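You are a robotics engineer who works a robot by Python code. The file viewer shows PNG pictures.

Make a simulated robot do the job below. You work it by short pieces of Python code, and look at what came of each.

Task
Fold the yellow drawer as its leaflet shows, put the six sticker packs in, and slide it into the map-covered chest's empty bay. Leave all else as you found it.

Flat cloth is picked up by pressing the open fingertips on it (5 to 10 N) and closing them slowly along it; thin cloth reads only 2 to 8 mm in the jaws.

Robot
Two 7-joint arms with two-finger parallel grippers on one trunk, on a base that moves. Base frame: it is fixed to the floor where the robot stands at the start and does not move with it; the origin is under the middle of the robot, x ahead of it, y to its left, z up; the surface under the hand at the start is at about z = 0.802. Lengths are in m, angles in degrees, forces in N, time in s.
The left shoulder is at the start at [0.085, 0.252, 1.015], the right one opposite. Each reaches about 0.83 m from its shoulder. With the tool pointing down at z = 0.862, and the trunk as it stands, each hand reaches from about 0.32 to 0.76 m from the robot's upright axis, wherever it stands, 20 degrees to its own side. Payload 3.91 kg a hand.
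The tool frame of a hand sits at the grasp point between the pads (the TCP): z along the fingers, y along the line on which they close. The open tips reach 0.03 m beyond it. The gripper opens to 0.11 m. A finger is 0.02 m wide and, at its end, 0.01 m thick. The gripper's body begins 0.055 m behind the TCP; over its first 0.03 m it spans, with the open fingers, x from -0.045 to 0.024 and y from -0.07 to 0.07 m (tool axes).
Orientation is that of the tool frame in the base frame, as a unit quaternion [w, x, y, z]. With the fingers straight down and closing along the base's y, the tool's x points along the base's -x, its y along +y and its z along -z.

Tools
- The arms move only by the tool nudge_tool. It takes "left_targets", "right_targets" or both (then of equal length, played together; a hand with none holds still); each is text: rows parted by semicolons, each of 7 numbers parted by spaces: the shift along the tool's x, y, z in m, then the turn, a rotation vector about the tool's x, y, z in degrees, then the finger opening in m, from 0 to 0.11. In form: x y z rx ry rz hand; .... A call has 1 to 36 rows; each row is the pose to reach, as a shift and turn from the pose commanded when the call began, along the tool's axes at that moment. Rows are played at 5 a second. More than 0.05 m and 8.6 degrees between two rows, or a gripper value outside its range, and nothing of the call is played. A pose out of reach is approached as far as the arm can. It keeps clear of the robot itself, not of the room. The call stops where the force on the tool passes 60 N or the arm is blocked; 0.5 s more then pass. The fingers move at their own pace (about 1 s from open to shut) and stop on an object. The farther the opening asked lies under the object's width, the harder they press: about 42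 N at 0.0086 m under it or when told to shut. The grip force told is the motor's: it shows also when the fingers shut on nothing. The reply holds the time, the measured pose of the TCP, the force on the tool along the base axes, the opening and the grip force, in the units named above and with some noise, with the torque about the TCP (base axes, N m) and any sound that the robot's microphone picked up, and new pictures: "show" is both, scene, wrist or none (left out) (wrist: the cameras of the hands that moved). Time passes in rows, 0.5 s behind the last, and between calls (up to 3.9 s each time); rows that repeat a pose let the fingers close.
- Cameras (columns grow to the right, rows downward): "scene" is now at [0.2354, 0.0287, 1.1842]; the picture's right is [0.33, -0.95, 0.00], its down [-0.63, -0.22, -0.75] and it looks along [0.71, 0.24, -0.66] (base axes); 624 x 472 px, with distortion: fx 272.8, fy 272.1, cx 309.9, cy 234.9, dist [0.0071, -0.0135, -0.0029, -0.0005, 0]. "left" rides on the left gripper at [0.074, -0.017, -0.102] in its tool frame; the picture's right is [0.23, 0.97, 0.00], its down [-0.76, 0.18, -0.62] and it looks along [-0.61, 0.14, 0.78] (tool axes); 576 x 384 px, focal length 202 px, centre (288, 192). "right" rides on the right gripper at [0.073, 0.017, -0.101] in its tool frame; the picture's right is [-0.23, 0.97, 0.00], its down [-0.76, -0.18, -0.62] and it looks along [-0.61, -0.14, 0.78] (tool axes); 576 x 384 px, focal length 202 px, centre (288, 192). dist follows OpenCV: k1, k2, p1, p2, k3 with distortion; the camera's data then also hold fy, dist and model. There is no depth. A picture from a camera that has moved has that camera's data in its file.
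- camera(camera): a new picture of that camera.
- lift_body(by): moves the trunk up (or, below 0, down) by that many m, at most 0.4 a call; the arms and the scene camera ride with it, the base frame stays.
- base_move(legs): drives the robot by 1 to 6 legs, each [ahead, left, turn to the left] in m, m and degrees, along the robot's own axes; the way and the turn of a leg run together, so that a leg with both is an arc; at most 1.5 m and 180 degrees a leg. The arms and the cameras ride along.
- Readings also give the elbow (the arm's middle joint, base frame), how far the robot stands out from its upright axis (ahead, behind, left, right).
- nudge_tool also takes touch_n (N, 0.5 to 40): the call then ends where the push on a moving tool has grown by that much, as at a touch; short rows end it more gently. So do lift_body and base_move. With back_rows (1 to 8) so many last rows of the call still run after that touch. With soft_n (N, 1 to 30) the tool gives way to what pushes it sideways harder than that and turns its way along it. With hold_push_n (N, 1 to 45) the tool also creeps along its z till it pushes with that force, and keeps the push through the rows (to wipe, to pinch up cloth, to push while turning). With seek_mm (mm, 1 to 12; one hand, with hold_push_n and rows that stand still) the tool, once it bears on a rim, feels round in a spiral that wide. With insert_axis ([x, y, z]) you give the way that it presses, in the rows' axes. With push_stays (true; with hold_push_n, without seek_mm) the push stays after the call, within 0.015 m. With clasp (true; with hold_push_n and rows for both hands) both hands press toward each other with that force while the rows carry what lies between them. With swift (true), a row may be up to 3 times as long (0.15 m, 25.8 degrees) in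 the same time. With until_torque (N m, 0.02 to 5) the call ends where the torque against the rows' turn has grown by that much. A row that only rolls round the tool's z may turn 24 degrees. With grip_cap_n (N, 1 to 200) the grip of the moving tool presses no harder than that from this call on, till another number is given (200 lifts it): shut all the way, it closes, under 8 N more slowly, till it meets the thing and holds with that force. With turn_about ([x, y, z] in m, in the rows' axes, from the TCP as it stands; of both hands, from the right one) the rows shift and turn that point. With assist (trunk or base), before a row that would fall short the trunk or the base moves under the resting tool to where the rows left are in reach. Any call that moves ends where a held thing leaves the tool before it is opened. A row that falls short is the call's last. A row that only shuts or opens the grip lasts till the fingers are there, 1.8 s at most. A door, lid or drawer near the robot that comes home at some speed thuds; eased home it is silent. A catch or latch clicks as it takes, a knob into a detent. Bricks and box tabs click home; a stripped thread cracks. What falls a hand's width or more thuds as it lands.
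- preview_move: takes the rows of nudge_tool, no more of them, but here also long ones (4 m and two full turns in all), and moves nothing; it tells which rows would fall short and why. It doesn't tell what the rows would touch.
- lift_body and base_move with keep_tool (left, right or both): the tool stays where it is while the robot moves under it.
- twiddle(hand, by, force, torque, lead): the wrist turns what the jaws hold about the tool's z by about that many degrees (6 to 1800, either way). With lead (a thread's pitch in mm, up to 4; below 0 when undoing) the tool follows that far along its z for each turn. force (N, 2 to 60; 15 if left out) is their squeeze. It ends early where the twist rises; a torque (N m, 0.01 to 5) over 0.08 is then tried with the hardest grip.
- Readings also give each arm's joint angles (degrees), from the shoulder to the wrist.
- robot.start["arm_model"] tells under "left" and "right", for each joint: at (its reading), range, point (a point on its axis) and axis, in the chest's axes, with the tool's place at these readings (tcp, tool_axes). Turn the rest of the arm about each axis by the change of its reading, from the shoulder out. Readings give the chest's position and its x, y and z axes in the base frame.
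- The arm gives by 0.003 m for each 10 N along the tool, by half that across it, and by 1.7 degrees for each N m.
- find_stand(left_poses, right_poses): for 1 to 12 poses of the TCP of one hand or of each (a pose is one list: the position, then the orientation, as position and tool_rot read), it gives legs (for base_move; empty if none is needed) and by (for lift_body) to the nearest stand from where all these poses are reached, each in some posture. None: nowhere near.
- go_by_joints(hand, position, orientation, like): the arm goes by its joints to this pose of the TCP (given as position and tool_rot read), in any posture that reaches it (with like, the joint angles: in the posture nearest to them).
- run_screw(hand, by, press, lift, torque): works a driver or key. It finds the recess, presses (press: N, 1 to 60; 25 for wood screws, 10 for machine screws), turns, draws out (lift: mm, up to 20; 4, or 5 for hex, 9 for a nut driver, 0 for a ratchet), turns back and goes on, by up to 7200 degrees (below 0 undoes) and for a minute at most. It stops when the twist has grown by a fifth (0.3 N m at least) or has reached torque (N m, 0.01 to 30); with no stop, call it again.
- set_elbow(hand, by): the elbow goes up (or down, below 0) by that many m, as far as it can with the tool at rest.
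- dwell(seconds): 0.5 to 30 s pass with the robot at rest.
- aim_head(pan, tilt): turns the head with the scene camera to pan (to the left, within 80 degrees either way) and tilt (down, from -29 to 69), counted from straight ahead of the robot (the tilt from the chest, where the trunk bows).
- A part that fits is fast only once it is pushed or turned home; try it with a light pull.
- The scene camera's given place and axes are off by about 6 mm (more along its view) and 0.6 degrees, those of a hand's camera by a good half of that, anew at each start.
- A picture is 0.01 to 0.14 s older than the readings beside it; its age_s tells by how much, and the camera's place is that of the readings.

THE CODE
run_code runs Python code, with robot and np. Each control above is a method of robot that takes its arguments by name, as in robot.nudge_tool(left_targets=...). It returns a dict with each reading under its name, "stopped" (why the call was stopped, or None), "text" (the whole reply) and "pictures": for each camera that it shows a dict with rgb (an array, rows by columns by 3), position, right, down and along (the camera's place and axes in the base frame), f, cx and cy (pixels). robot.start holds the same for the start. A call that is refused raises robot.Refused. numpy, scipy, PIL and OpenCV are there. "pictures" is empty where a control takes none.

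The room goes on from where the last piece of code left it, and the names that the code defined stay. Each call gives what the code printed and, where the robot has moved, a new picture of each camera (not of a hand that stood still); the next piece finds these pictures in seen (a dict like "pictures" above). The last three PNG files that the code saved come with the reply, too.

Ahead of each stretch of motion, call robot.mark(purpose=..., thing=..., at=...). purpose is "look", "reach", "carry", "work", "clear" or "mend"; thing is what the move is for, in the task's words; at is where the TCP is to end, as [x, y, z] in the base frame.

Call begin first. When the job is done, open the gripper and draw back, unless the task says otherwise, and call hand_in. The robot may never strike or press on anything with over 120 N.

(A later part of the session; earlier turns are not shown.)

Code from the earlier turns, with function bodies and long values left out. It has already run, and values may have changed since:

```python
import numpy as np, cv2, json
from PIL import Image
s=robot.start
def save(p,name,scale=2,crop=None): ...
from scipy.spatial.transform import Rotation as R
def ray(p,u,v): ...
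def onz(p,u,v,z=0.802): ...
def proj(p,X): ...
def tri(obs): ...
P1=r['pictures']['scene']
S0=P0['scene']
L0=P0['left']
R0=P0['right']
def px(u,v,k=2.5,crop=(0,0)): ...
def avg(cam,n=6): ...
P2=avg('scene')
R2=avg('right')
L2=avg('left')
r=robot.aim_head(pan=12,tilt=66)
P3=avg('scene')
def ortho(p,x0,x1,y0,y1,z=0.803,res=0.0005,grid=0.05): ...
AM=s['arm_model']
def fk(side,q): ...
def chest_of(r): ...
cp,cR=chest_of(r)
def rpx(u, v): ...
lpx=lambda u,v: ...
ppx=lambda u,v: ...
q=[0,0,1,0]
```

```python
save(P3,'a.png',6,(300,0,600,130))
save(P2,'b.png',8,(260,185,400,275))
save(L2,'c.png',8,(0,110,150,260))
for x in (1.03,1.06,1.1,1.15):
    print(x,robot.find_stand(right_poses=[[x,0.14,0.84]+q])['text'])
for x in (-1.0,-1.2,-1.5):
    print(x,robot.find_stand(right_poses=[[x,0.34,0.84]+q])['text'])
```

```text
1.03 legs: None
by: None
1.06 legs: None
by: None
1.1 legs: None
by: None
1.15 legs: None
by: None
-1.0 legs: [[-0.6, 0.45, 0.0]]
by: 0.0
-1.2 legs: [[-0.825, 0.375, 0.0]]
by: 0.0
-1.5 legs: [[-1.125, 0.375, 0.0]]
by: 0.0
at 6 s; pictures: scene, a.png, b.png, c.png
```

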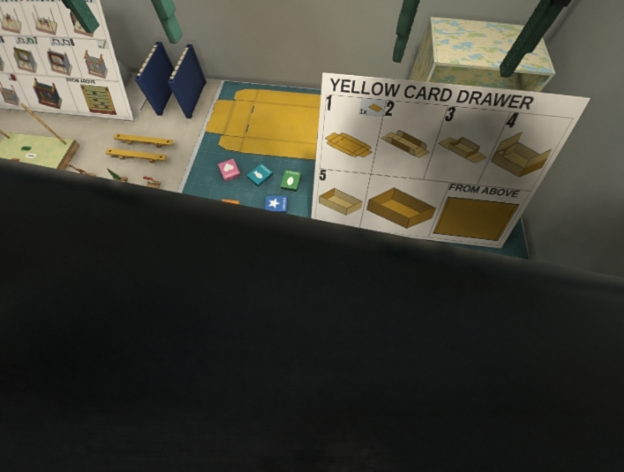

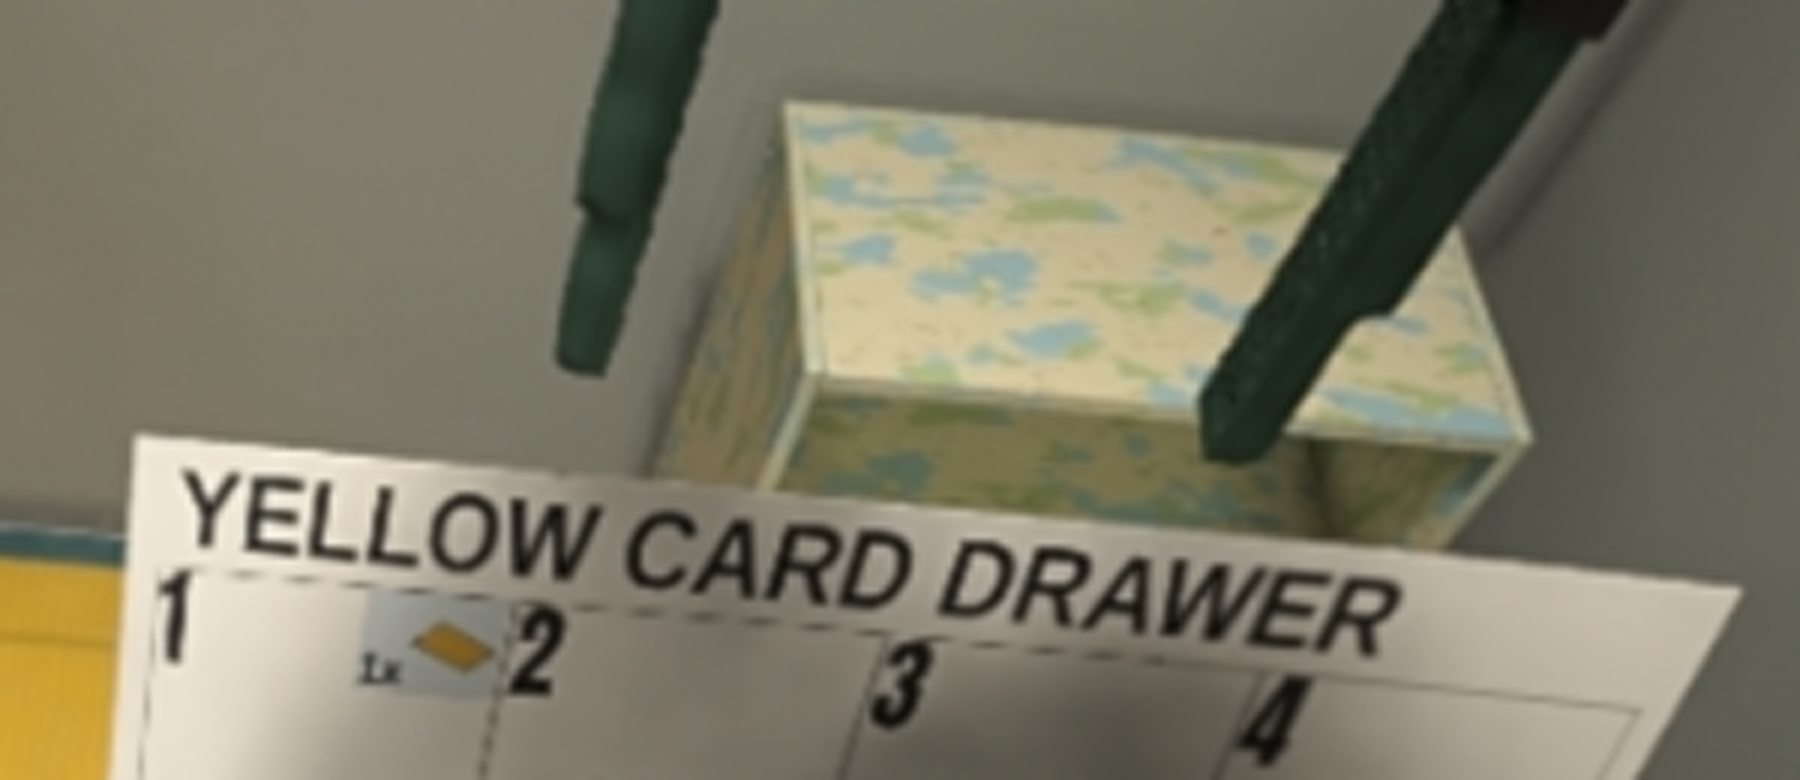

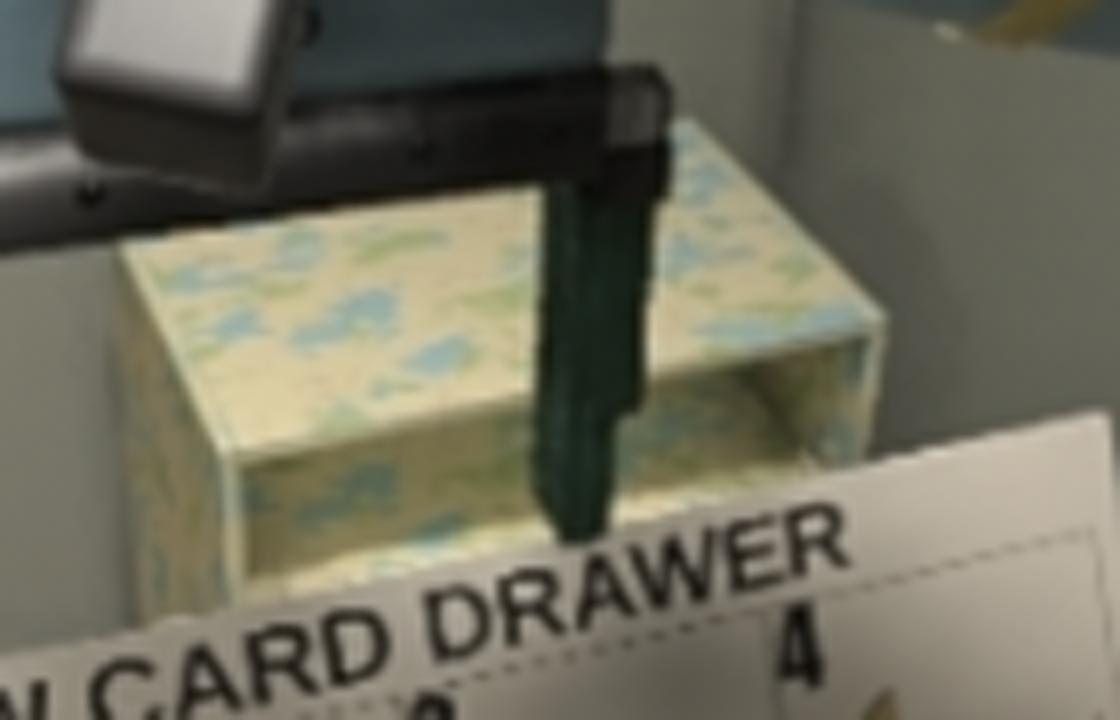

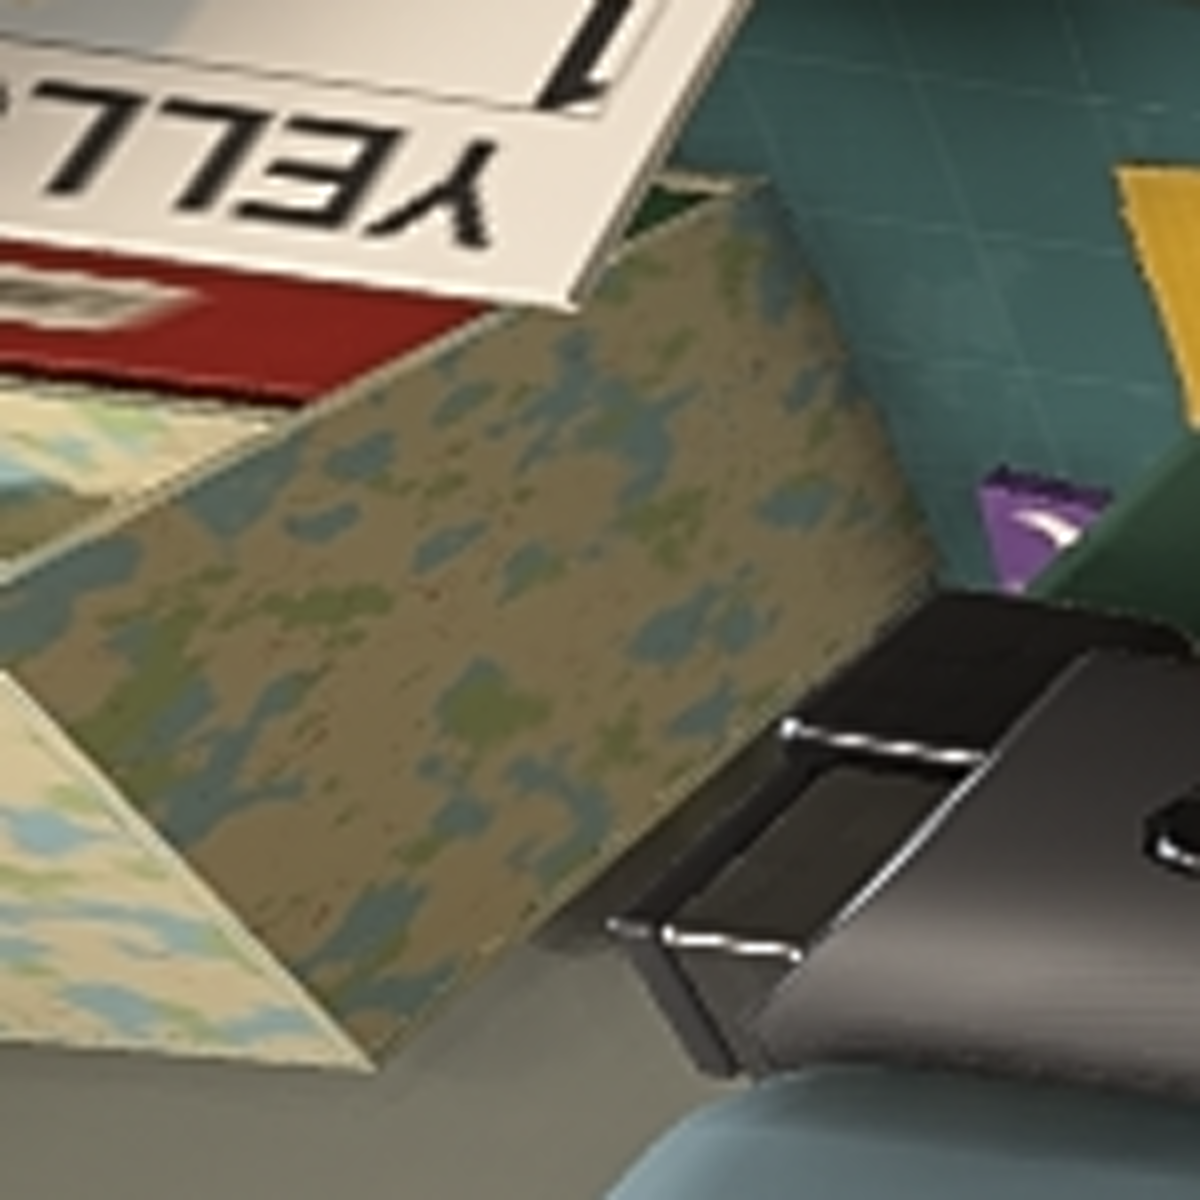

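```python
from scipy.optimize import least_squares
OFF={'scene':np.zeros(6),'left':np.zeros(6),'right':np.zeros(6)}
for p,n in [(S0,'scene'),(P1,'scene'),(P2,'scene'),(P3,'scene'),(L0,'left'),(L2,'left'),(R0,'right'),(R2,'right')]: p['cam']=n
def cor(p,off=None):
    o=(off or OFF)[p['cam']];M=np.stack([p['right'],p['down'],p['along']],1)
    U,_,Vt=np.linalg.svd(M);M=U@Vt
    M2=M@R.from_rotvec(o[3:]).as_matrix();q=dict(p);q['position']=np.array(p['position'])+M@o[:3]
    q['right'],q['down'],q['along']=M2.T;return q
def opx(p,a,b,x1=0.9,y1=0.55,res=0.0005,z=0.803): return tuple(proj(p,[x1-b*res,y1-a*res,z])[0])
c3=lambda u,v: px(u,v,6,(300,0)); c2=lambda u,v: px(u,v,8,(260,185)); cl=lambda u,v: px(u,v,8,(0,110))
OBS={
'slotA':[(L2,opx(L2,505,377)),(R2,opx(R2,503,370)),(S0,opx(S0,482,364)),(P3,px(632,273)),(P2,px(334,808)),(P1,px(201,721))],
'slotB':[(L2,opx(L2,516,514)),(R2,opx(R2,513,507)),(S0,opx(S0,494,506)),(P3,px(619,320)),(P2,px(323,864)),(P1,px(170,790))],
'earNL':[(L2,opx(L2,401,656)),(R2,opx(R2,399,647)),(S0,opx(S0,374,648)),(P2,px(232,946)),(P1,px(18,900)),(L0,px(732,455))],
'endL':[(L2,opx(L2,283,348)),(R2,opx(R2,280,341)),(S0,opx(S0,255,332))],
'leafBL':[(S0,px(797,917)),(P1,px(495,1113)),(R0,px(1034,13)),(R2,opx(R2,971,1006)),(P2,px(572,1084)),(L2,opx(L2,974,1017))],
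'leafBR':[(P1,px(1193,850)),(R0,px(258,316)),(P2,px(1037,908)),(P3,px(1253,620))],
'leafTL':[(L2,cl(570,308)),(R2,rpx(96,596)),(P2,ppx(25,570)),(P3,c3(135,436)),(S0,px(886,327)),(P1,px(338,472))],
'leafTR':[(R2,rpx(1750,174)),(P2,ppx(1460,253)),(P3,c3(1742,590))],
'chFLT':[(R2,rpx(878,176)),(P2,c2(222,452)),(P3,c3(808,371))],
'chBLT':[(L2,cl(375,1072)),(S0,px(1214,279)),(P3,c3(784,101))],
'chFRT':[(P2,c2(887,316)),(P3,c3(1533,438))],
'chFLB':[(L2,cl(768,180))],
'orange':[(S0,px(485,797)),(L0,px(625,95)),(L2,lpx(1196,160)),(P2,px(283,1154))],
'star':[(S0,px(662,802)),(L0,px(388,120)),(P1,px(288,1077)),(R0,px(1272,50)),(L2,lpx(944,187)),(P2,px(438,1066)),(P3,px(684,508)),(R2,opx(R2,772,937))],
'leafy':[(S0,px(739,722)),(L0,px(364,266)),(P1,px(366,932)),(L2,lpx(894,356)),(P2,px(478,970)),(P3,px(726,451)),(R2,opx(R2,818,796))],
}
ZK={'slotA':.804,'slotB':.804,'earNL':.804,'endL':.804,'leafBL':.804,'leafBR':.804,'chFLB':.802}
def bundle(OBS,ZK,sig=0.6):
    names=list(OBS)
    X0=[onz(OBS[n][0][0],*OBS[n][0][1],ZK[n]) if n in ZK else tri([(p,*uv) for p,uv in OBS[n]])[0] for n in names]
    def un(x): return {'scene':x[:6],'left':x[6:12],'right':x[12:18]},x[18:].reshape(-1,3)
    sg=np.r_[[.003,.003,.005],[np.radians(.4)]*3,[.002,.002,.003],[np.radians(.25)]*3,[.002,.002,.003],[np.radians(.25)]*3]
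    def f(x):
        off,X=un(x);res=[x[:18]/sg];cache={}
        for n,Xi in zip(names,X):
            for p,uv in OBS[n]:
                if id(p) not in cache: cache[id(p)]=cor(p,off)
                res.append((proj(cache[id(p)],Xi)[0]-uv)/sig)
            if n in ZK: res.append([(Xi[2]-ZK[n])/0.001])
        return np.concatenate(res)
    sol=least_squares(f,np.r_[np.zeros(18),np.ravel(X0)],loss='soft_l1',x_scale=0.01)
    off,X=un(sol.x)
    for n,Xi in zip(names,X): print(n,Xi,np.round([np.linalg.norm(proj(cor(p,off),Xi)[0]-uv) for p,uv in OBS[n]],1))
    for k in off: print(k,off[k][:3]*1000,np.degrees(off[k][3:]))
    return off,dict(zip(names,X))
OFF,PT=bundle(OBS,ZK)
a=np.radians(4.3)
for n,X in PT.items(): print(n,'u,v=',round(X[0]*np.cos(a)+X[1]*np.sin(a),4),round(-X[0]*np.sin(a)+X[1]*np.cos(a),4))
```

```text
slotA [0.7146 0.3023 0.8039] [0.1 0.2 0.2 0.2 0.3 0.2]
slotB [0.6449 0.2965 0.804 ] [0.2 0.  0.1 0.2 0.2 0.1]
earNL [0.574  0.354  0.8038] [0.1 0.1 0.5 0.5 0.6 0.2]
endL [0.7292 0.4144 0.8041] [0.1 0.1 0.1]
leafBL [0.3925 0.0657 0.8043] [0.3 0.3 0.7 0.6 0.2 0.1]
leafBR [ 0.427  -0.3551  0.8039] [0.5 0.2 0.5 0.5]
leafTL [0.5428 0.0787 1.0658] [0.2 0.4 0.4 0.4 0.1 0.1]
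leafTR [ 0.5774 -0.3425  1.0652] [0.2 0.1 0.1]
chFLT [ 0.6799 -0.1141  1.0212] [0.1 0.2 0. ]
chBLT [ 0.8256 -0.1016  1.0223] [0.  0.2 0.3]
chFRT [ 0.6912 -0.3352  1.0264] [0. 0.]
chFLB [ 0.6768 -0.1129  0.802 ] [0.]
orange [0.3944 0.2622 0.8133] [0.6 0.3 0.3 0.5]
star [0.4274 0.1619 0.8125] [0.4 0.4 1.6 0.8 0.2 0.6 0.2 0.7]
leafy [0.4965 0.1393 0.8122] [0.7 1.2 0.4 0.1 0.5 0.4 0.4]
scene [5.4032 1.2364 6.0355] [ 0.0037 -0.1766 -0.2079]
left [ 0.3503  3.7068 -3.5441] [-0.0493  0.3945  0.0967]
right [-2.8146 -1.624  -8.1707] [-0.2012  0.0332  0.09  ]
slotA u,v= 0.7352 0.2479
slotB u,v= 0.6653 0.2473
earNL u,v= 0.5989 0.31
endL u,v= 0.7582 0.3585
leafBL u,v= 0.3963 0.0361
leafBR u,v= 0.3991 -0.3861
leafTL u,v= 0.5472 0.0378
leafTR u,v= 0.5501 -0.3848
chFLT u,v= 0.6694 -0.1647
chBLT u,v= 0.8156 -0.1633
chFRT u,v= 0.6641 -0.3861
chFLB u,v= 0.6664 -0.1633
orange u,v= 0.413 0.2319
star u,v= 0.4383 0.1294
leafy u,v= 0.5055 0.1017
at 6 s; pictures: none, as the robot has not moved
```

```python
TA=np.radians(4.6);RT=R.from_rotvec([0,0,TA]).as_matrix()   # table frame (u,v,z) -> base
def W(p): return RT@np.array(p,float)
def Tb(p): return RT.T@np.array(p,float)
def toolR(zdir,xdir):
    z=np.array(zdir,float);z/=np.linalg.norm(z);x=np.array(xdir,float);x=x-z*(x@z);x/=np.linalg.norm(x);return np.stack([x,np.cross(z,x),z],1)
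LEAF=np.array([[PT['leafBL']*(1-b)*(1-a)+PT['leafTL']*b*(1-a)+PT['leafBR']*(1-b)*a+PT['leafTR']*b*a for a in np.linspace(0,1,43)] for b in np.linspace(0,1,31)]).reshape(-1,3)
def boxpts(lo,hi,d=0.012):
    g=[np.linspace(l,h,max(2,int((h-l)/d)+1)) for l,h in zip(lo,hi)];return np.stack(np.meshgrid(*g,indexing='ij'),-1).reshape(-1,3)
CH=np.array([W(p) for p in boxpts([0.667,-0.39,0.802],[0.816,-0.166,1.024],0.02)])
BLUE=np.array([W(p) for p in boxpts([0.66,0.40,0.802],[0.82,0.49,0.94],0.02)])
from scipy.spatial import cKDTree
KD={'leaf':cKDTree(LEAF),'chest':cKDTree(CH),'blue':cKDTree(BLUE)}
def spheres(side,q,cp,cR):
    t,Rt,pts,axs=fk(side,q);S=cp+cR@pts[1];E=cp+cR@pts[3];Wp=cp+cR@pts[5];t=cp+cR@t;Rt=cR@Rt
    out=[]
    for a in np.linspace(0.2,1,7): out.append((*(S+(E-S)*a),0.06))
    d=(E-Wp)/np.linalg.norm(E-Wp)
    for l,rad in[(0,.05),(.05,.055),(.09,.066),(.13,.066),(.17,.05),(.21,.045),(.26,.05)]: out.append((*(Wp+d*l),rad))
    for p,rad in[((0,0,-.14),.045),((-.01,.04,-.085),.04),((-.01,-.04,-.085),.04),((-.01,0,-.085),.04),((.08,(.017 if side=='right' else -.017),-.108),.025)]: out.append((*(t+Rt@np.array(p)),rad))
    return np.array(out)
def clear(sp):
    d={k:(kd.query(sp[:,:3])[0]-sp[:,3]).min() for k,kd in KD.items()}
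    d['wall']=(0.84-(sp[:,:3]@RT[:,0]+sp[:,3])).min();return {k:round(float(v),3) for k,v in d.items()}
def ik(side,pos,Rw,cp,cR,q0,elbow_z=None,w0=0.002):
    rg=np.array(AM[side]['range']);pt=cR.T@(pos-cp);Rc=cR.T@Rw
    def f(q):
        t,Rt,pts,_=fk(side,q);r=[(t-pt)*1000,np.degrees(R.from_matrix(Rt@Rc.T).as_rotvec())*3,w0*(q-q0)]
        if elbow_z is not None: r.append([((cp+cR@pts[3])[2]-elbow_z)*20])
        return np.concatenate(r)
    so=least_squares(f,np.clip(q0,rg[:,0]+.1,rg[:,1]-.1),bounds=(rg[:,0],rg[:,1]),max_nfev=60);return so.x,np.linalg.norm(so.fun[:6])
def chest_at(u,v,head,cz):
    bow=np.interp(cz,[1.027,1.226,1.265],[34.9,16.5,9]);cx=np.interp(cz,[1.027,1.226,1.265],[.069,.016,0.0])
    Rz=R.from_rotvec([0,0,TA+np.radians(head)]).as_matrix()
    return W([u,v,cz])+Rz@np.array([cx,0,0]),Rz@R.from_rotvec([0,np.radians(bow),0]).as_matrix()
qR=np.array(r['right_joint angles']);qL=np.array(r['left_joint angles'])
for st in[(0.19,0.2,0,1.226),(0.19,0.27,0,1.16)]:
    cp,cR=chest_at(*st);print(st)
    for p in[(0.70,0.09,0.835),(0.70,-0.03,0.835)]:
        for ez in(None,1.2,1.26,1.32):
            q,e=ik('right',W(p),RT@toolR([0,0,-1],[0,-1,0]),cp,cR,qR,ez)
            print(p,ez,round(e,1),q.round(),Tb(cp+cR@fk('right',q)[2][3]).round(3),clear(spheres('right',q,cp,cR)))
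    for p in[(0.76,0.21,0.835),(0.63,0.21,0.835)]:
        q,e=ik('left',W(p),RT@toolR([0,0,-1],[0,1,0]),cp,cR,qL)
        print('L',p,round(e,1),q.round(),Tb(cp+cR@fk('left',q)[2][3]).round(3),clear(spheres('left',q,cp,cR)))
```

```text
(0.19, 0.2, 0, 1.226)
(0.7, 0.09, 0.835) None 47.1 [ 118.    7. -147.   94.  -99.   33. -172.] [ 0.556 -0.076  1.264] {'leaf': 0.005, 'chest': 0.153, 'blue': 0.258, 'wall': 0.096}
(0.7, 0.09, 0.835) 1.2 47.1 [ 118.    7. -147.   94.  -99.   33. -172.] [ 0.556 -0.076  1.264] {'leaf': 0.005, 'chest': 0.153, 'blue': 0.258, 'wall': 0.096}
(0.7, 0.09, 0.835) 1.26 47.1 [ 118.    7. -147.   94.  -99.   33. -172.] [ 0.556 -0.076  1.264] {'leaf': 0.005, 'chest': 0.153, 'blue': 0.258, 'wall': 0.096}
(0.7, 0.09, 0.835) 1.32 47.1 [ 118.    7. -147.   94.  -99.   33. -172.] [ 0.556 -0.076  1.264] {'leaf': 0.005, 'chest': 0.153, 'blue': 0.258, 'wall': 0.096}
(0.7, -0.03, 0.835) None 57.4 [ 118.   25. -147.  100. -115.   36. -172.] [ 0.532 -0.178  1.256] {'leaf': -0.009, 'chest': 0.056, 'blue': 0.366, 'wall': 0.101}
(0.7, -0.03, 0.835) 1.2 57.4 [ 118.   25. -147.  100. -115.   36. -172.] [ 0.532 -0.178  1.256] {'leaf': -0.009, 'chest': 0.056, 'blue': 0.366, 'wall': 0.101}
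(0.7, -0.03, 0.835) 1.26 57.4 [ 118.   25. -147.  100. -115.   36. -172.] [ 0.532 -0.178  1.256] {'leaf': -0.009, 'chest': 0.056, 'blue': 0.366, 'wall': 0.101}
(0.7, -0.03, 0.835) 1.32 57.4 [ 118.   25. -147.  100. -115.   36. -172.] [ 0.532 -0.178  1.256] {'leaf': -0.009, 'chest': 0.056, 'blue': 0.366, 'wall': 0.101}
L (0.76, 0.21, 0.835) 0.0 [ 86.  -3. -89.  42.  75. -76. -43.] [0.536 0.406 1.105] {'leaf': 0.21, 'chest': 0.326, 'blue': 0.085, 'wall': 0.0}
L (0.63, 0.21, 0.835) 0.0 [ 84.  13. -94.  86.  68. -80. -14.] [0.53  0.495 1.09 ] {'leaf': 0.148, 'chest': 0.326, 'blue': 0.085, 'wall': 0.13}
(0.19, 0.27, 0, 1.16)
(0.7, 0.09, 0.835) None 52.1 [ 135.   19. -147.  108. -103.   37. -172.] [ 0.547 -0.077  1.25 ] {'leaf': -0.0, 'chest': 0.156, 'blue': 0.25, 'wall': 0.098}
(0.7, 0.09, 0.835) 1.2 52.1 [ 135.   19. -147.  108. -103.   37. -172.] [ 0.547 -0.077  1.25 ] {'leaf': -0.0, 'chest': 0.156, 'blue': 0.25, 'wall': 0.098}
(0.7, 0.09, 0.835) 1.26 52.1 [ 135.   19. -147.  108. -103.   37. -172.] [ 0.547 -0.077  1.25 ] {'leaf': -0.0, 'chest': 0.156, 'blue': 0.25, 'wall': 0.098}
(0.7, 0.09, 0.835) 1.32 52.1 [ 135.   19. -147.  108. -103.   37. -172.] [ 0.547 -0.077  1.25 ] {'leaf': -0.0, 'chest': 0.156, 'blue': 0.25, 'wall': 0.098}
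(0.7, -0.03, 0.835) None 74.4 [ 133.   38. -147.  112. -118.   45. -172.] [ 0.506 -0.174  1.225] {'leaf': -0.026, 'chest': 0.078, 'blue': 0.348, 'wall': 0.106}
(0.7, -0.03, 0.835) 1.2 74.4 [ 133.   38. -147.  112. -118.   45. -172.] [ 0.506 -0.174  1.224] {'leaf': -0.026, 'chest': 0.078, 'blue': 0.348, 'wall': 0.106}
(0.7, -0.03, 0.835) 1.26 74.4 [ 133.   38. -147.  112. -118.   45. -172.] [ 0.506 -0.174  1.225] {'leaf': -0.026, 'chest': 0.078, 'blue': 0.348, 'wall': 0.106}
(0.7, -0.03, 0.835) 1.32 74.4 [ 133.   38. -147.  112. -118.   45. -172.] [ 0.506 -0.174  1.225] {'leaf': -0.026, 'chest': 0.078, 'blue': 0.348, 'wall': 0.106}
L (0.76, 0.21, 0.835) 0.0 [ 98. -10. -87.  43.  76. -83. -37.] [0.554 0.436 1.07 ] {'leaf': 0.221, 'chest': 0.326, 'blue': 0.075, 'wall': 0.0}
L (0.63, 0.21, 0.835) 0.0 [ 94.   3. -90.  85.  72. -88.  -8.] [0.559 0.51  1.047] {'leaf': 0.148, 'chest': 0.326, 'blue': 0.063, 'wall': 0.13}
at 6 s; pictures: none, as the robot has not moved
```

```python
for st in[(0.19,0.2,0,1.226),(0.19,0.2,0,1.26),(0.19,0.3,0,1.226),(0.2,0.3,-10,1.226)]:
    cp,cR=chest_at(*st);print(st)
    for p in[(0.70,0.09,0.835),(0.70,-0.02,0.835)]:
        for ez in(None,1.2,1.26,1.32):
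            q,e=ik('right',W(p),RT@toolR([0,0,-1],[-1,0,0]),cp,cR,qR,ez)
            print(p,ez,round(e,1),q.round(),Tb(cp+cR@fk('right',q)[2][3]).round(3),clear(spheres('right',q,cp,cR)))
    for p in[(0.76,0.21,0.835),(0.63,0.21,0.835)]:
        q,e=ik('left',W(p),RT@toolR([0,0,-1],[0,1,0]),cp,cR,qL)
        print('L',p,round(e,1),q.round(),Tb(cp+cR@fk('left',q)[2][3]).round(3),clear(spheres('left',q,cp,cR)))
```

```text
(0.19, 0.2, 0, 1.226)
(0.7, 0.09, 0.835) None 0.0 [  82.   22.  -87.   79. -111.   79. -122.] [ 0.518 -0.15   1.091] {'leaf': -0.034, 'chest': 0.093, 'blue': 0.23, 'wall': 0.09}
(0.7, 0.09, 0.835) 1.2 0.0 [ 106.   15. -126.   79.  -83.   55. -119.] [ 0.552 -0.117  1.2  ] {'leaf': 0.03, 'chest': 0.121, 'blue': 0.23, 'wall': 0.09}
(0.7, 0.09, 0.835) 1.26 0.1 [ 115.    7. -143.   79.  -64.   42. -124.] [ 0.558 -0.075  1.244] {'leaf': 0.04, 'chest': 0.144, 'blue': 0.23, 'wall': 0.09}
(0.7, 0.09, 0.835) 1.32 0.0 [ 116.    5. -147.   79.  -59.   40. -126.] [ 0.558 -0.063  1.252] {'leaf': 0.042, 'chest': 0.15, 'blue': 0.23, 'wall': 0.09}
(0.7, -0.02, 0.835) None 0.0 [  81.   37.  -86.   85. -109.   78. -131.] [ 0.484 -0.227  1.101] {'leaf': -0.032, 'chest': 0.023, 'blue': 0.34, 'wall': 0.09}
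(0.7, -0.02, 0.835) 1.2 0.0 [ 106.   31. -125.   85.  -87.   55. -127.] [ 0.523 -0.203  1.2  ] {'leaf': 0.018, 'chest': 0.042, 'blue': 0.34, 'wall': 0.09}
(0.7, -0.02, 0.835) 1.26 0.0 [ 117.   21. -147.   85.  -67.   40. -132.] [ 0.542 -0.154  1.254] {'leaf': 0.036, 'chest': 0.061, 'blue': 0.34, 'wall': 0.09}
(0.7, -0.02, 0.835) 1.32 0.0 [ 117.   21. -147.   85.  -67.   40. -132.] [ 0.542 -0.154  1.254] {'leaf': 0.036, 'chest': 0.061, 'blue': 0.34, 'wall': 0.09}
L (0.76, 0.21, 0.835) 0.0 [ 86.  -3. -89.  42.  75. -76. -43.] [0.536 0.406 1.105] {'leaf': 0.21, 'chest': 0.326, 'blue': 0.085, 'wall': 0.0}
L (0.63, 0.21, 0.835) 0.0 [ 84.  13. -94.  86.  68. -80. -14.] [0.53  0.495 1.09 ] {'leaf': 0.148, 'chest': 0.326, 'blue': 0.085, 'wall': 0.13}
(0.19, 0.2, 0, 1.26)
(0.7, 0.09, 0.835) None 0.0 [  75.   19.  -90.   70. -110.   74. -126.] [ 0.505 -0.131  1.118] {'leaf': -0.015, 'chest': 0.109, 'blue': 0.23, 'wall': 0.09}
(0.7, 0.09, 0.835) 1.2 0.0 [  93.   13. -123.   70.  -84.   55. -123.] [ 0.537 -0.105  1.2  ] {'leaf': 0.024, 'chest': 0.126, 'blue': 0.23, 'wall': 0.09}
(0.7, 0.09, 0.835) 1.26 0.1 [ 100.    7. -139.   70.  -69.   45. -126.] [ 0.544 -0.075  1.235] {'leaf': 0.033, 'chest': 0.143, 'blue': 0.23, 'wall': 0.09}
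(0.7, 0.09, 0.835) 1.32 0.0 [ 103.    3. -147.   70.  -58.   40. -130.] [ 0.546 -0.054  1.25 ] {'leaf': 0.037, 'chest': 0.154, 'blue': 0.23, 'wall': 0.09}
(0.7, -0.02, 0.835) None 0.0 [  74.   33.  -89.   76. -109.   72. -134.] [ 0.477 -0.208  1.127] {'leaf': -0.017, 'chest': 0.034, 'blue': 0.34, 'wall': 0.09}
(0.7, -0.02, 0.835) 1.2 0.0 [  92.   29. -120.   76.  -89.   55. -131.] [ 0.511 -0.19   1.2  ] {'leaf': 0.014, 'chest': 0.046, 'blue': 0.34, 'wall': 0.09}
(0.7, -0.02, 0.835) 1.26 0.0 [ 104.   18. -146.   76.  -65.   39. -136.] [ 0.534 -0.141  1.255] {'leaf': 0.034, 'chest': 0.065, 'blue': 0.34, 'wall': 0.09}
(0.7, -0.02, 0.835) 1.32 0.0 [ 104.   18. -147.   76.  -64.   39. -137.] [ 0.534 -0.139  1.257] {'leaf': 0.034, 'chest': 0.066, 'blue': 0.34, 'wall': 0.09}
L (0.76, 0.21, 0.835) 0.0 [ 77. -15. -88.  15.  76. -71. -58.] [0.501 0.338 1.134] {'leaf': 0.186, 'chest': 0.326, 'blue': 0.085, 'wall': 0.0}
L (0.63, 0.21, 0.835) 0.0 [ 76.  10. -98.  78.  69. -74. -17.] [0.515 0.481 1.12 ] {'leaf': 0.148, 'chest': 0.326, 'blue': 0.095, 'wall': 0.13}
(0.19, 0.3, 0, 1.226)
(0.7, 0.09, 0.835) None 0.0 [  81.   35.  -86.   84. -110.   78. -130.] [ 0.487 -0.121  1.1  ] {'leaf': -0.032, 'chest': 0.114, 'blue': 0.23, 'wall': 0.09}
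(0.7, 0.09, 0.835) 1.2 0.0 [ 106.   30. -125.   84.  -87.   55. -126.] [ 0.526 -0.096  1.2  ] {'leaf': 0.02, 'chest': 0.131, 'blue': 0.23, 'wall': 0.09}
(0.7, 0.09, 0.835) 1.26 0.0 [ 117.   19. -147.   84.  -67.   40. -131.] [ 0.544 -0.046  1.254] {'leaf': 0.037, 'chest': 0.158, 'blue': 0.23, 'wall': 0.09}
(0.7, 0.09, 0.835) 1.32 0.0 [ 117.   19. -147.   84.  -67.   40. -131.] [ 0.544 -0.046  1.254] {'leaf': 0.037, 'chest': 0.158, 'blue': 0.23, 'wall': 0.09}
(0.7, -0.02, 0.835) None 0.0 [  80.   47.  -84.   83. -106.   75. -143.] [ 0.449 -0.176  1.114] {'leaf': -0.034, 'chest': 0.046, 'blue': 0.34, 'wall': 0.09}
(0.7, -0.02, 0.835) 1.2 0.0 [ 106.   43. -125.   83.  -86.   55. -140.] [ 0.487 -0.159  1.2  ] {'leaf': 0.005, 'chest': 0.055, 'blue': 0.34, 'wall': 0.09}
(0.7, -0.02, 0.835) 1.26 0.0 [ 117.   33. -147.   83.  -69.   42. -144.] [ 0.512 -0.122  1.248] {'leaf': 0.024, 'chest': 0.066, 'blue': 0.34, 'wall': 0.09}
(0.7, -0.02, 0.835) 1.32 0.0 [ 117.   33. -147.   83.  -69.   42. -144.] [ 0.512 -0.122  1.248] {'leaf': 0.024, 'chest': 0.066, 'blue': 0.34, 'wall': 0.09}
L (0.76, 0.21, 0.835) 15.2 [ 86. -23. -90.  16.  76. -71. -49.] [0.501 0.394 1.117] {'leaf': 0.203, 'chest': 0.335, 'blue': 0.075, 'wall': 0.013}
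L (0.63, 0.21, 0.835) 0.0 [ 84.  -5. -95.  68.  70. -79. -14.] [0.528 0.494 1.091] {'leaf': 0.148, 'chest': 0.326, 'blue': 0.086, 'wall': 0.13}
(0.2, 0.3, -10, 1.226)
(0.7, 0.09, 0.835) None 0.0 [  84.   21.  -88.   74. -109.   78. -136.] [ 0.466 -0.098  1.096] {'leaf': -0.034, 'chest': 0.125, 'blue': 0.23, 'wall': 0.09}
(0.7, 0.09, 0.835) 1.2 0.0 [ 106.   15. -127.   74.  -79.   54. -134.] [ 0.503 -0.071  1.2  ] {'leaf': 0.011, 'chest': 0.142, 'blue': 0.23, 'wall': 0.09}
(0.7, 0.09, 0.835) 1.26 0.1 [ 114.    7. -143.   74.  -61.   44. -139.] [ 0.515 -0.036  1.237] {'leaf': 0.023, 'chest': 0.161, 'blue': 0.23, 'wall': 0.09}
(0.7, 0.09, 0.835) 1.32 0.0 [ 115.    5. -147.   74.  -56.   41. -141.] [ 0.516 -0.026  1.245] {'leaf': 0.026, 'chest': 0.166, 'blue': 0.23, 'wall': 0.09}
(0.7, -0.02, 0.835) None 0.0 [  83.   33.  -85.   73. -107.   77. -148.] [ 0.433 -0.153  1.104] {'leaf': -0.044, 'chest': 0.053, 'blue': 0.34, 'wall': 0.09}
(0.7, -0.02, 0.835) 1.2 0.0 [ 106.   27. -127.   73.  -78.   54. -147.] [ 0.472 -0.134  1.2  ] {'leaf': -0.001, 'chest': 0.063, 'blue': 0.34, 'wall': 0.09}
(0.7, -0.02, 0.835) 1.26 0.0 [ 115.   18. -147.   73.  -58.   43. -153.] [ 0.492 -0.097  1.24 ] {'leaf': 0.016, 'chest': 0.066, 'blue': 0.34, 'wall': 0.09}
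(0.7, -0.02, 0.835) 1.32 0.0 [ 115.   18. -147.   73.  -58.   43. -153.] [ 0.492 -0.097  1.24 ] {'leaf': 0.016, 'chest': 0.066, 'blue': 0.34, 'wall': 0.09}
L (0.76, 0.21, 0.835) 0.0 [ 86.  -2. -89.  44.  74. -77. -32.] [0.576 0.445 1.104] {'leaf': 0.226, 'chest': 0.326, 'blue': 0.083, 'wall': 0.0}
L (0.63, 0.21, 0.835) 0.0 [ 84.   9. -95.  82.  69. -80.  -3.] [0.585 0.508 1.091] {'leaf': 0.148, 'chest': 0.326, 'blue': 0.073, 'wall': 0.13}
at 6 s; pictures: none, as the robot has not moved
```

```python
def onplane(p,u,v,n,d):
    o,dd=ray(cor(p),u,v);n=np.array(n);return o+dd*(d-o@n)/(dd@n)
g0=Tb(onz(cor(L2),*lpx(608,460),0.805));print(g0,Tb(onz(cor(L0),*px(137,352),0.805)))
def gam(im,g=0.6): return (255*(im/255.)**g).astype(np.uint8)
save(gam(L0['rgb']),'a.png',7,(0,0,160,200))
save(gam(L2['rgb']),'b.png',8,(40,0,200,150))
for uv in[(0,372),(70,362)]: print(Tb(onplane(L0,*px(*uv),RT[:,1],g0[1])))
print(Tb(onplane(L2,*lpx(445,460),RT[:,1],g0[1])))
print('bay floor',Tb(onplane(L2,*cl(275,425),RT[:,0],0.667)),Tb(onplane(R2,*rpx(905,322),RT[:,0],0.667)))
```

```text
[ 0.576  -0.0486  0.805 ] [ 0.5773 -0.0487  0.805 ]
[ 0.5599 -0.0486  0.8655]
[ 0.5679 -0.0486  0.838 ]
[ 0.5515 -0.0486  0.9009]
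bay floor [ 0.667  -0.1729  0.9495] [ 0.667  -0.1753  0.947 ]
at 6 s; pictures: a.png, b.png
```

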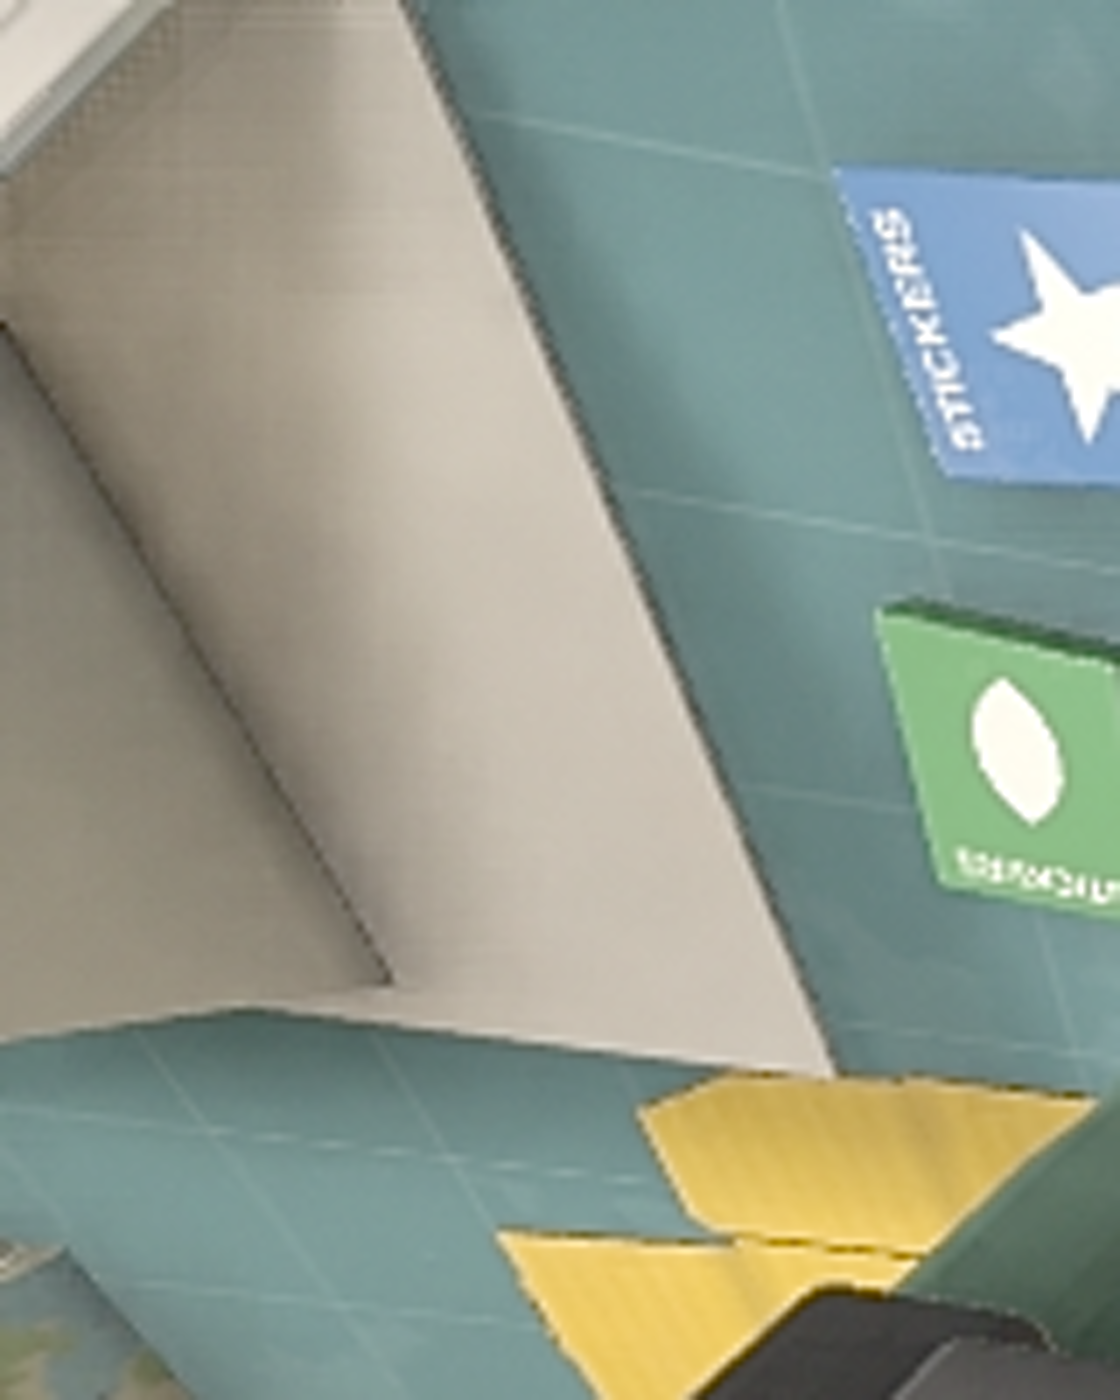

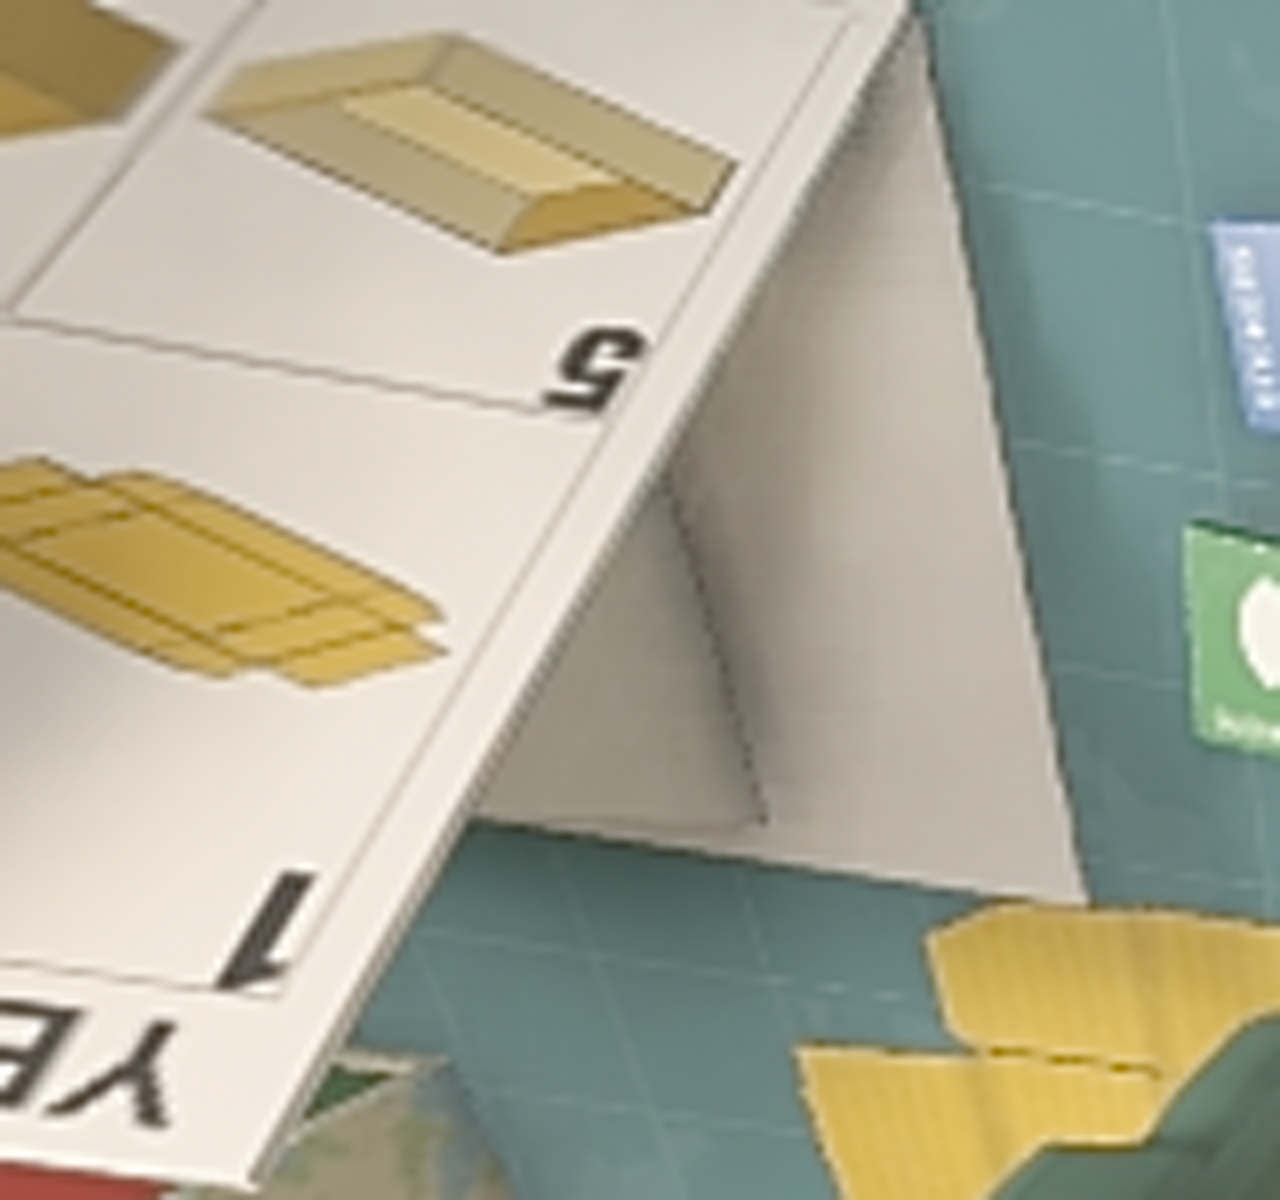

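```python
from scipy.spatial.transform import Slerp
from scipy.ndimage import gaussian_filter1d
def q2R(q): return R.from_quat([q[1],q[2],q[3],q[0]]).as_matrix()
def R2q(M): x=R.from_matrix(M).as_quat(); return [float(x[3]),float(x[0]),float(x[1]),float(x[2])]
LAST={'r':robot.camera(camera='scene')}
print(LAST['r'].keys())
LAST['r']=r
CMD={}
def meas(side,rr=None):
    rr=rr or LAST['r'];return Tb(rr[side+'_position']),RT.T@q2R(rr[side+'_tool_rot'])
def sync(side,op=None):
    p,M=meas(side);CMD[side]=(p,M,CMD[side][2] if op is None else op)
sync('left',0.11);sync('right',0.11)
def dense(start,wps,step=0.035,ang=7.0,rnd=0.0,n=None,ease=True):
    "poses in table frame (p,R,opening); returns rows along the way, corners rounded by rnd metres"
    P=[start]+list(wps);c=[0]
    for a,b in zip(P,P[1:]):
        c.append(c[-1]+max(np.linalg.norm(np.array(b[0])-a[0])/step,np.degrees(R.from_matrix(a[1].T@b[1]).magnitude())/ang,1e-3))
    c=np.array(c);t=np.linspace(0,c[-1],801)
    pos=np.stack([np.interp(t,c,[p[0][i] for p in P]) for i in range(3)],1);op=np.interp(t,c,[p[2] for p in P])
    if rnd>0:
        sg=rnd/step/(t[1]-t[0]);k=min(int(4*sg)+1,800);ext=np.r_[2*pos[0]-pos[k:0:-1],pos,2*pos[-1]-pos[-2:-k-2:-1]]
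        pos=gaussian_filter1d(ext,sg,axis=0,mode='nearest')[k:-k]
    sl=Slerp(c,R.from_matrix([p[1] for p in P]))
    if n is None: n=int(np.ceil(c[-1]))+(2 if ease and c[-1]>2 else 0)
    w=np.ones(n)
    if ease and n>4: w[0]=.5;w[-1]=.3;w[-2]=.7
    tt=np.clip(np.cumsum(w)/w.sum()*c[-1],0,c[-1])
    return [(np.array([np.interp(x,t,pos[:,i]) for i in range(3)]),sl(x).as_matrix(),float(np.interp(x,t,op))) for x in tt]
def txt(side,poses):
    p0,M0,_=CMD[side];out=[]
    for p,M,o in poses:
        d=M0.T@(np.array(p)-p0);rv=np.degrees(R.from_matrix(M0.T@M).as_rotvec())
        out.append('%.5f %.5f %.5f %.3f %.3f %.3f %.4f'%(*d,*rv,min(max(o,0),0.11)))
    return '; '.join(out)
def arm_clear(side,rr=None):
    rr=rr or LAST['r'];return clear(spheres(side,rr[side+'_joint angles'],*chest_of(rr)))
def rep(rr,sides=('left','right')):
    print('t',rr.get('time'),'stopped:',rr['stopped'])
    for sd in sides:
        p,M=meas(sd,rr)
        print(' ',sd,'p',p,'z',M[:,2].round(3),'x',M[:,0].round(3),'F',Tb(rr[sd+'_contact_force']).round(1),'T',Tb(rr[sd+'_ft_torque']).round(2),'open',rr[sd+'_opening'],'g',rr[sd+'_grasp_force'])
        print('     q',rr[sd+'_joint angles'],'elbow',Tb(rr[sd+'_elbow']).round(3),arm_clear(sd,rr))
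    known=('time','left_position','right_position','left_tool_rot','right_tool_rot','left_contact_force','right_contact_force','left_ft_torque','right_ft_torque','left_opening','right_opening','left_grasp_force','right_grasp_force','left_joint angles','right_joint angles','left_elbow','right_elbow','trunk travel left (down, up)','robot x, y, heading','stands out','chest position','chest axes','head pan, tilt')
    for l in rr['text'].split('\n'):
        if l.split(':')[0] not in known: print('  >>',l)
def move(left=None,right=None,quiet=False,**kw):
    a={};n=max(len(left or []),len(right or []));L={}
    for sd,ps in(('left',left),('right',right)):
        if ps: L[sd]=list(ps)+[ps[-1]]*(n-len(ps));a[sd+'_targets']=txt(sd,L[sd])
    rr=robot.nudge_tool(**a,**kw);LAST['r']=rr
    for sd in L:
        CMD[sd]=L[sd][-1]
        p,M=meas(sd)
        if rr['stopped'] or kw.get('hold_push_n') or kw.get('soft_n') or np.linalg.norm(p-CMD[sd][0])>0.012: sync(sd)
    if not quiet: rep(rr,list(L))
    return rr
def prev(left=None,right=None):
    a={};n=max(len(left or []),len(right or []))
    for sd,ps in(('left',left),('right',right)):
        if ps: a[sd+'_targets']=txt(sd,list(ps)+[ps[-1]]*(n-len(ps)))
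    print(robot.preview_move(**a)['text'])
def mark(purpose,thing,p): robot.mark(purpose=purpose,thing=thing,at=[round(float(x),4) for x in W(p)])
def pic(cam,n=4):
    p=avg(cam,n);p['cam']=cam;return p
def draw(p,lines,name,scale=3,crop=None,g=1.0):
    im=gam(p['rgb'],g);c=crop or (0,0,im.shape[1],im.shape[0]);im=cv2.resize(np.ascontiguousarray(im[c[1]:c[3],c[0]:c[2]]),None,fx=scale,fy=scale,interpolation=cv2.INTER_CUBIC)
    pc=cor(p)
    for ln in lines:
        ln=np.array(ln,float);pts=np.concatenate([np.linspace(a,b,12) for a,b in zip(ln,ln[1:])]) if len(ln)>1 else ln
        X=pts@RT.T;ok=(X-pc['position'])@pc['along']>0.01
        if not ok.any(): continue
        uv=((proj(pc,X[ok])-c[:2])+0.5)*scale-0.5
        if len(uv)==1: cv2.drawMarker(im,tuple(int(x) for x in uv[0].round()),(255,0,255),cv2.MARKER_CROSS,11,1)
        else: cv2.polylines(im,[(uv*8).round().astype(np.int32)],False,(255,0,255),1,cv2.LINE_AA,3)
    Image.fromarray(im).save(name)
tl,tr,bl,br=[Tb(PT[k]) for k in('leafTL','leafTR','leafBL','leafBR')];print(tl,tr,bl,br)
up=(tl+tr-bl-br);up/=np.linalg.norm(up);al=(tl-tr)/np.linalg.norm(tl-tr);nrm=np.cross(al,up);print(up,al,nrm)
top=(tl+tr)/2+nrm*0.0015
cp,cR=chest_of(r)
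for roll in(0,20,35):
    z=-up*np.cos(np.radians(roll))+al*np.sin(np.radians(roll));Mg=toolR(z,al)
    g=top-up*0.005
    wps=[(g-z*0.06,Mg,0.045),(g,Mg,0.045),(g+[-0.07,0,0.003],Mg,0.0)]
    print(roll);prev(right=dense(CMD['right'],wps))
    q,e=ik('right',W(g),RT@Mg,cp,cR,qR);print(q.round(),e,Tb(cp+cR@fk('right',q)[2][3]),clear(spheres('right',q,cp,cR)))
```

```text
dict_keys(['stopped', 'text', 'taken', 'pictures'])
[0.5474 0.0349 1.0658] [ 0.5481 -0.3877  1.0652] [0.3965 0.034  0.8043] [ 0.3971 -0.3882  0.8039]
[0.5    0.0025 0.866 ] [-0.0015  1.      0.0014] [ 0.866  0.002 -0.5  ]
0
right hand would fall short: row 13, 14, 15 (row 13: joint 6 at its end (1 is at the shoulder); short by 0.009 m and 5.0 degrees; another posture of the arm reaches the last pose; with assist the robot looks for a place from which the rows are in reach)
[ 110.    3. -101.   31.  -67.  115.  -65.] 0.0005922938767104391 [ 0.3473 -0.2689  1.2328] {'leaf': 0.04, 'chest': 0.06, 'blue': 0.514, 'wall': 0.148}
20
right hand would fall short: row 15 (row 15: joint 3, 6 at its end (1 is at the shoulder); short by 0.011 m and 6.0 degrees; another posture of the arm reaches the last pose; with assist the robot looks for a place from which the rows are in reach)
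[100.  12. -70.  40. -76. 114. -55.] 0.0001341007224629588 [ 0.3394 -0.3226  1.1896] {'leaf': 0.032, 'chest': 0.056, 'blue': 0.558, 'wall': 0.154}
35
every row is in reach
[ 95.  19. -66.  46. -67. 107. -51.] 9.403506410091383e-05 [ 0.3264 -0.3598  1.1678] {'leaf': 0.019, 'chest': 0.05, 'blue': 0.592, 'wall': 0.165}
at 6 s; pictures: scene
```

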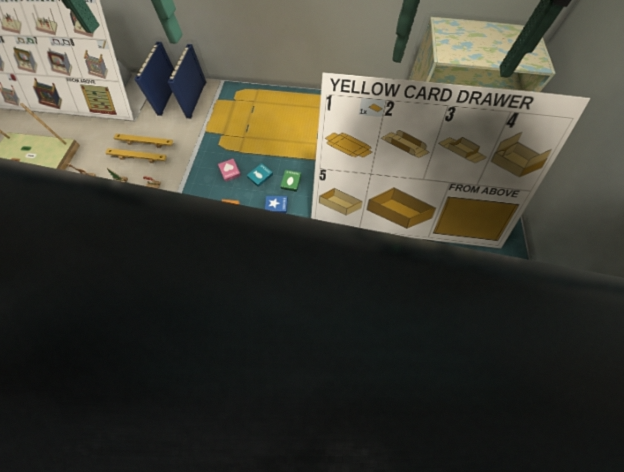

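```python
print('room corner',Tb(onplane(P2,*px(940,200),RT[:,0],0.85)),Tb(onplane(P1,*px(992,100),RT[:,0],0.85)))
roll=29
zg=-up*np.cos(np.radians(roll))+al*np.sin(np.radians(roll));Mg=toolR(zg,al);gL=top-al*0.005
prev(right=dense(CMD['right'],[(gL-zg*0.06,Mg,0.045),(gL,Mg,0.045),(gL+[-0.07,0,0.003],Mg,0.0)]))
mark('reach','leaflet (stands in the way of the bay)',gL)
rr=move(right=dense(CMD['right'],[(gL-zg*0.05,Mg,0.045)]))
R4=pic('right')
draw(R4,[[bl,tl,tr,br,bl]],'a.png',2.5)
```

```text
room corner [ 0.85   -0.4669  1.3332] [ 0.85   -0.459   1.1966]
right hand would fall short: row 15 (row 15: joint 6 at its end (1 is at the shoulder); short by 0.006 m and 3.0 degrees; another posture of the arm reaches the last pose; with assist the robot looks for a place from which the rows are in reach)
t 9.6 stopped: None
  right p [ 0.5708 -0.205   1.1046] z [-0.435  0.485 -0.759] x [0.241 0.875 0.421] F [-0.6  0.3  0.1] T [ 0.01 -0.05 -0.02] open 0.0448 g 0.1
     q [109.4, 6.2, -97.3, 14.3, -48.3, 115.2, -70.5] elbow [ 0.347 -0.286  1.236] {'leaf': 0.074, 'chest': 0.084, 'blue': 0.623, 'wall': 0.137}
  >> right joints allow a turn about the tool's z of: [240.0, -100.0]
at 10 s; pictures: scene, right, a.png
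```

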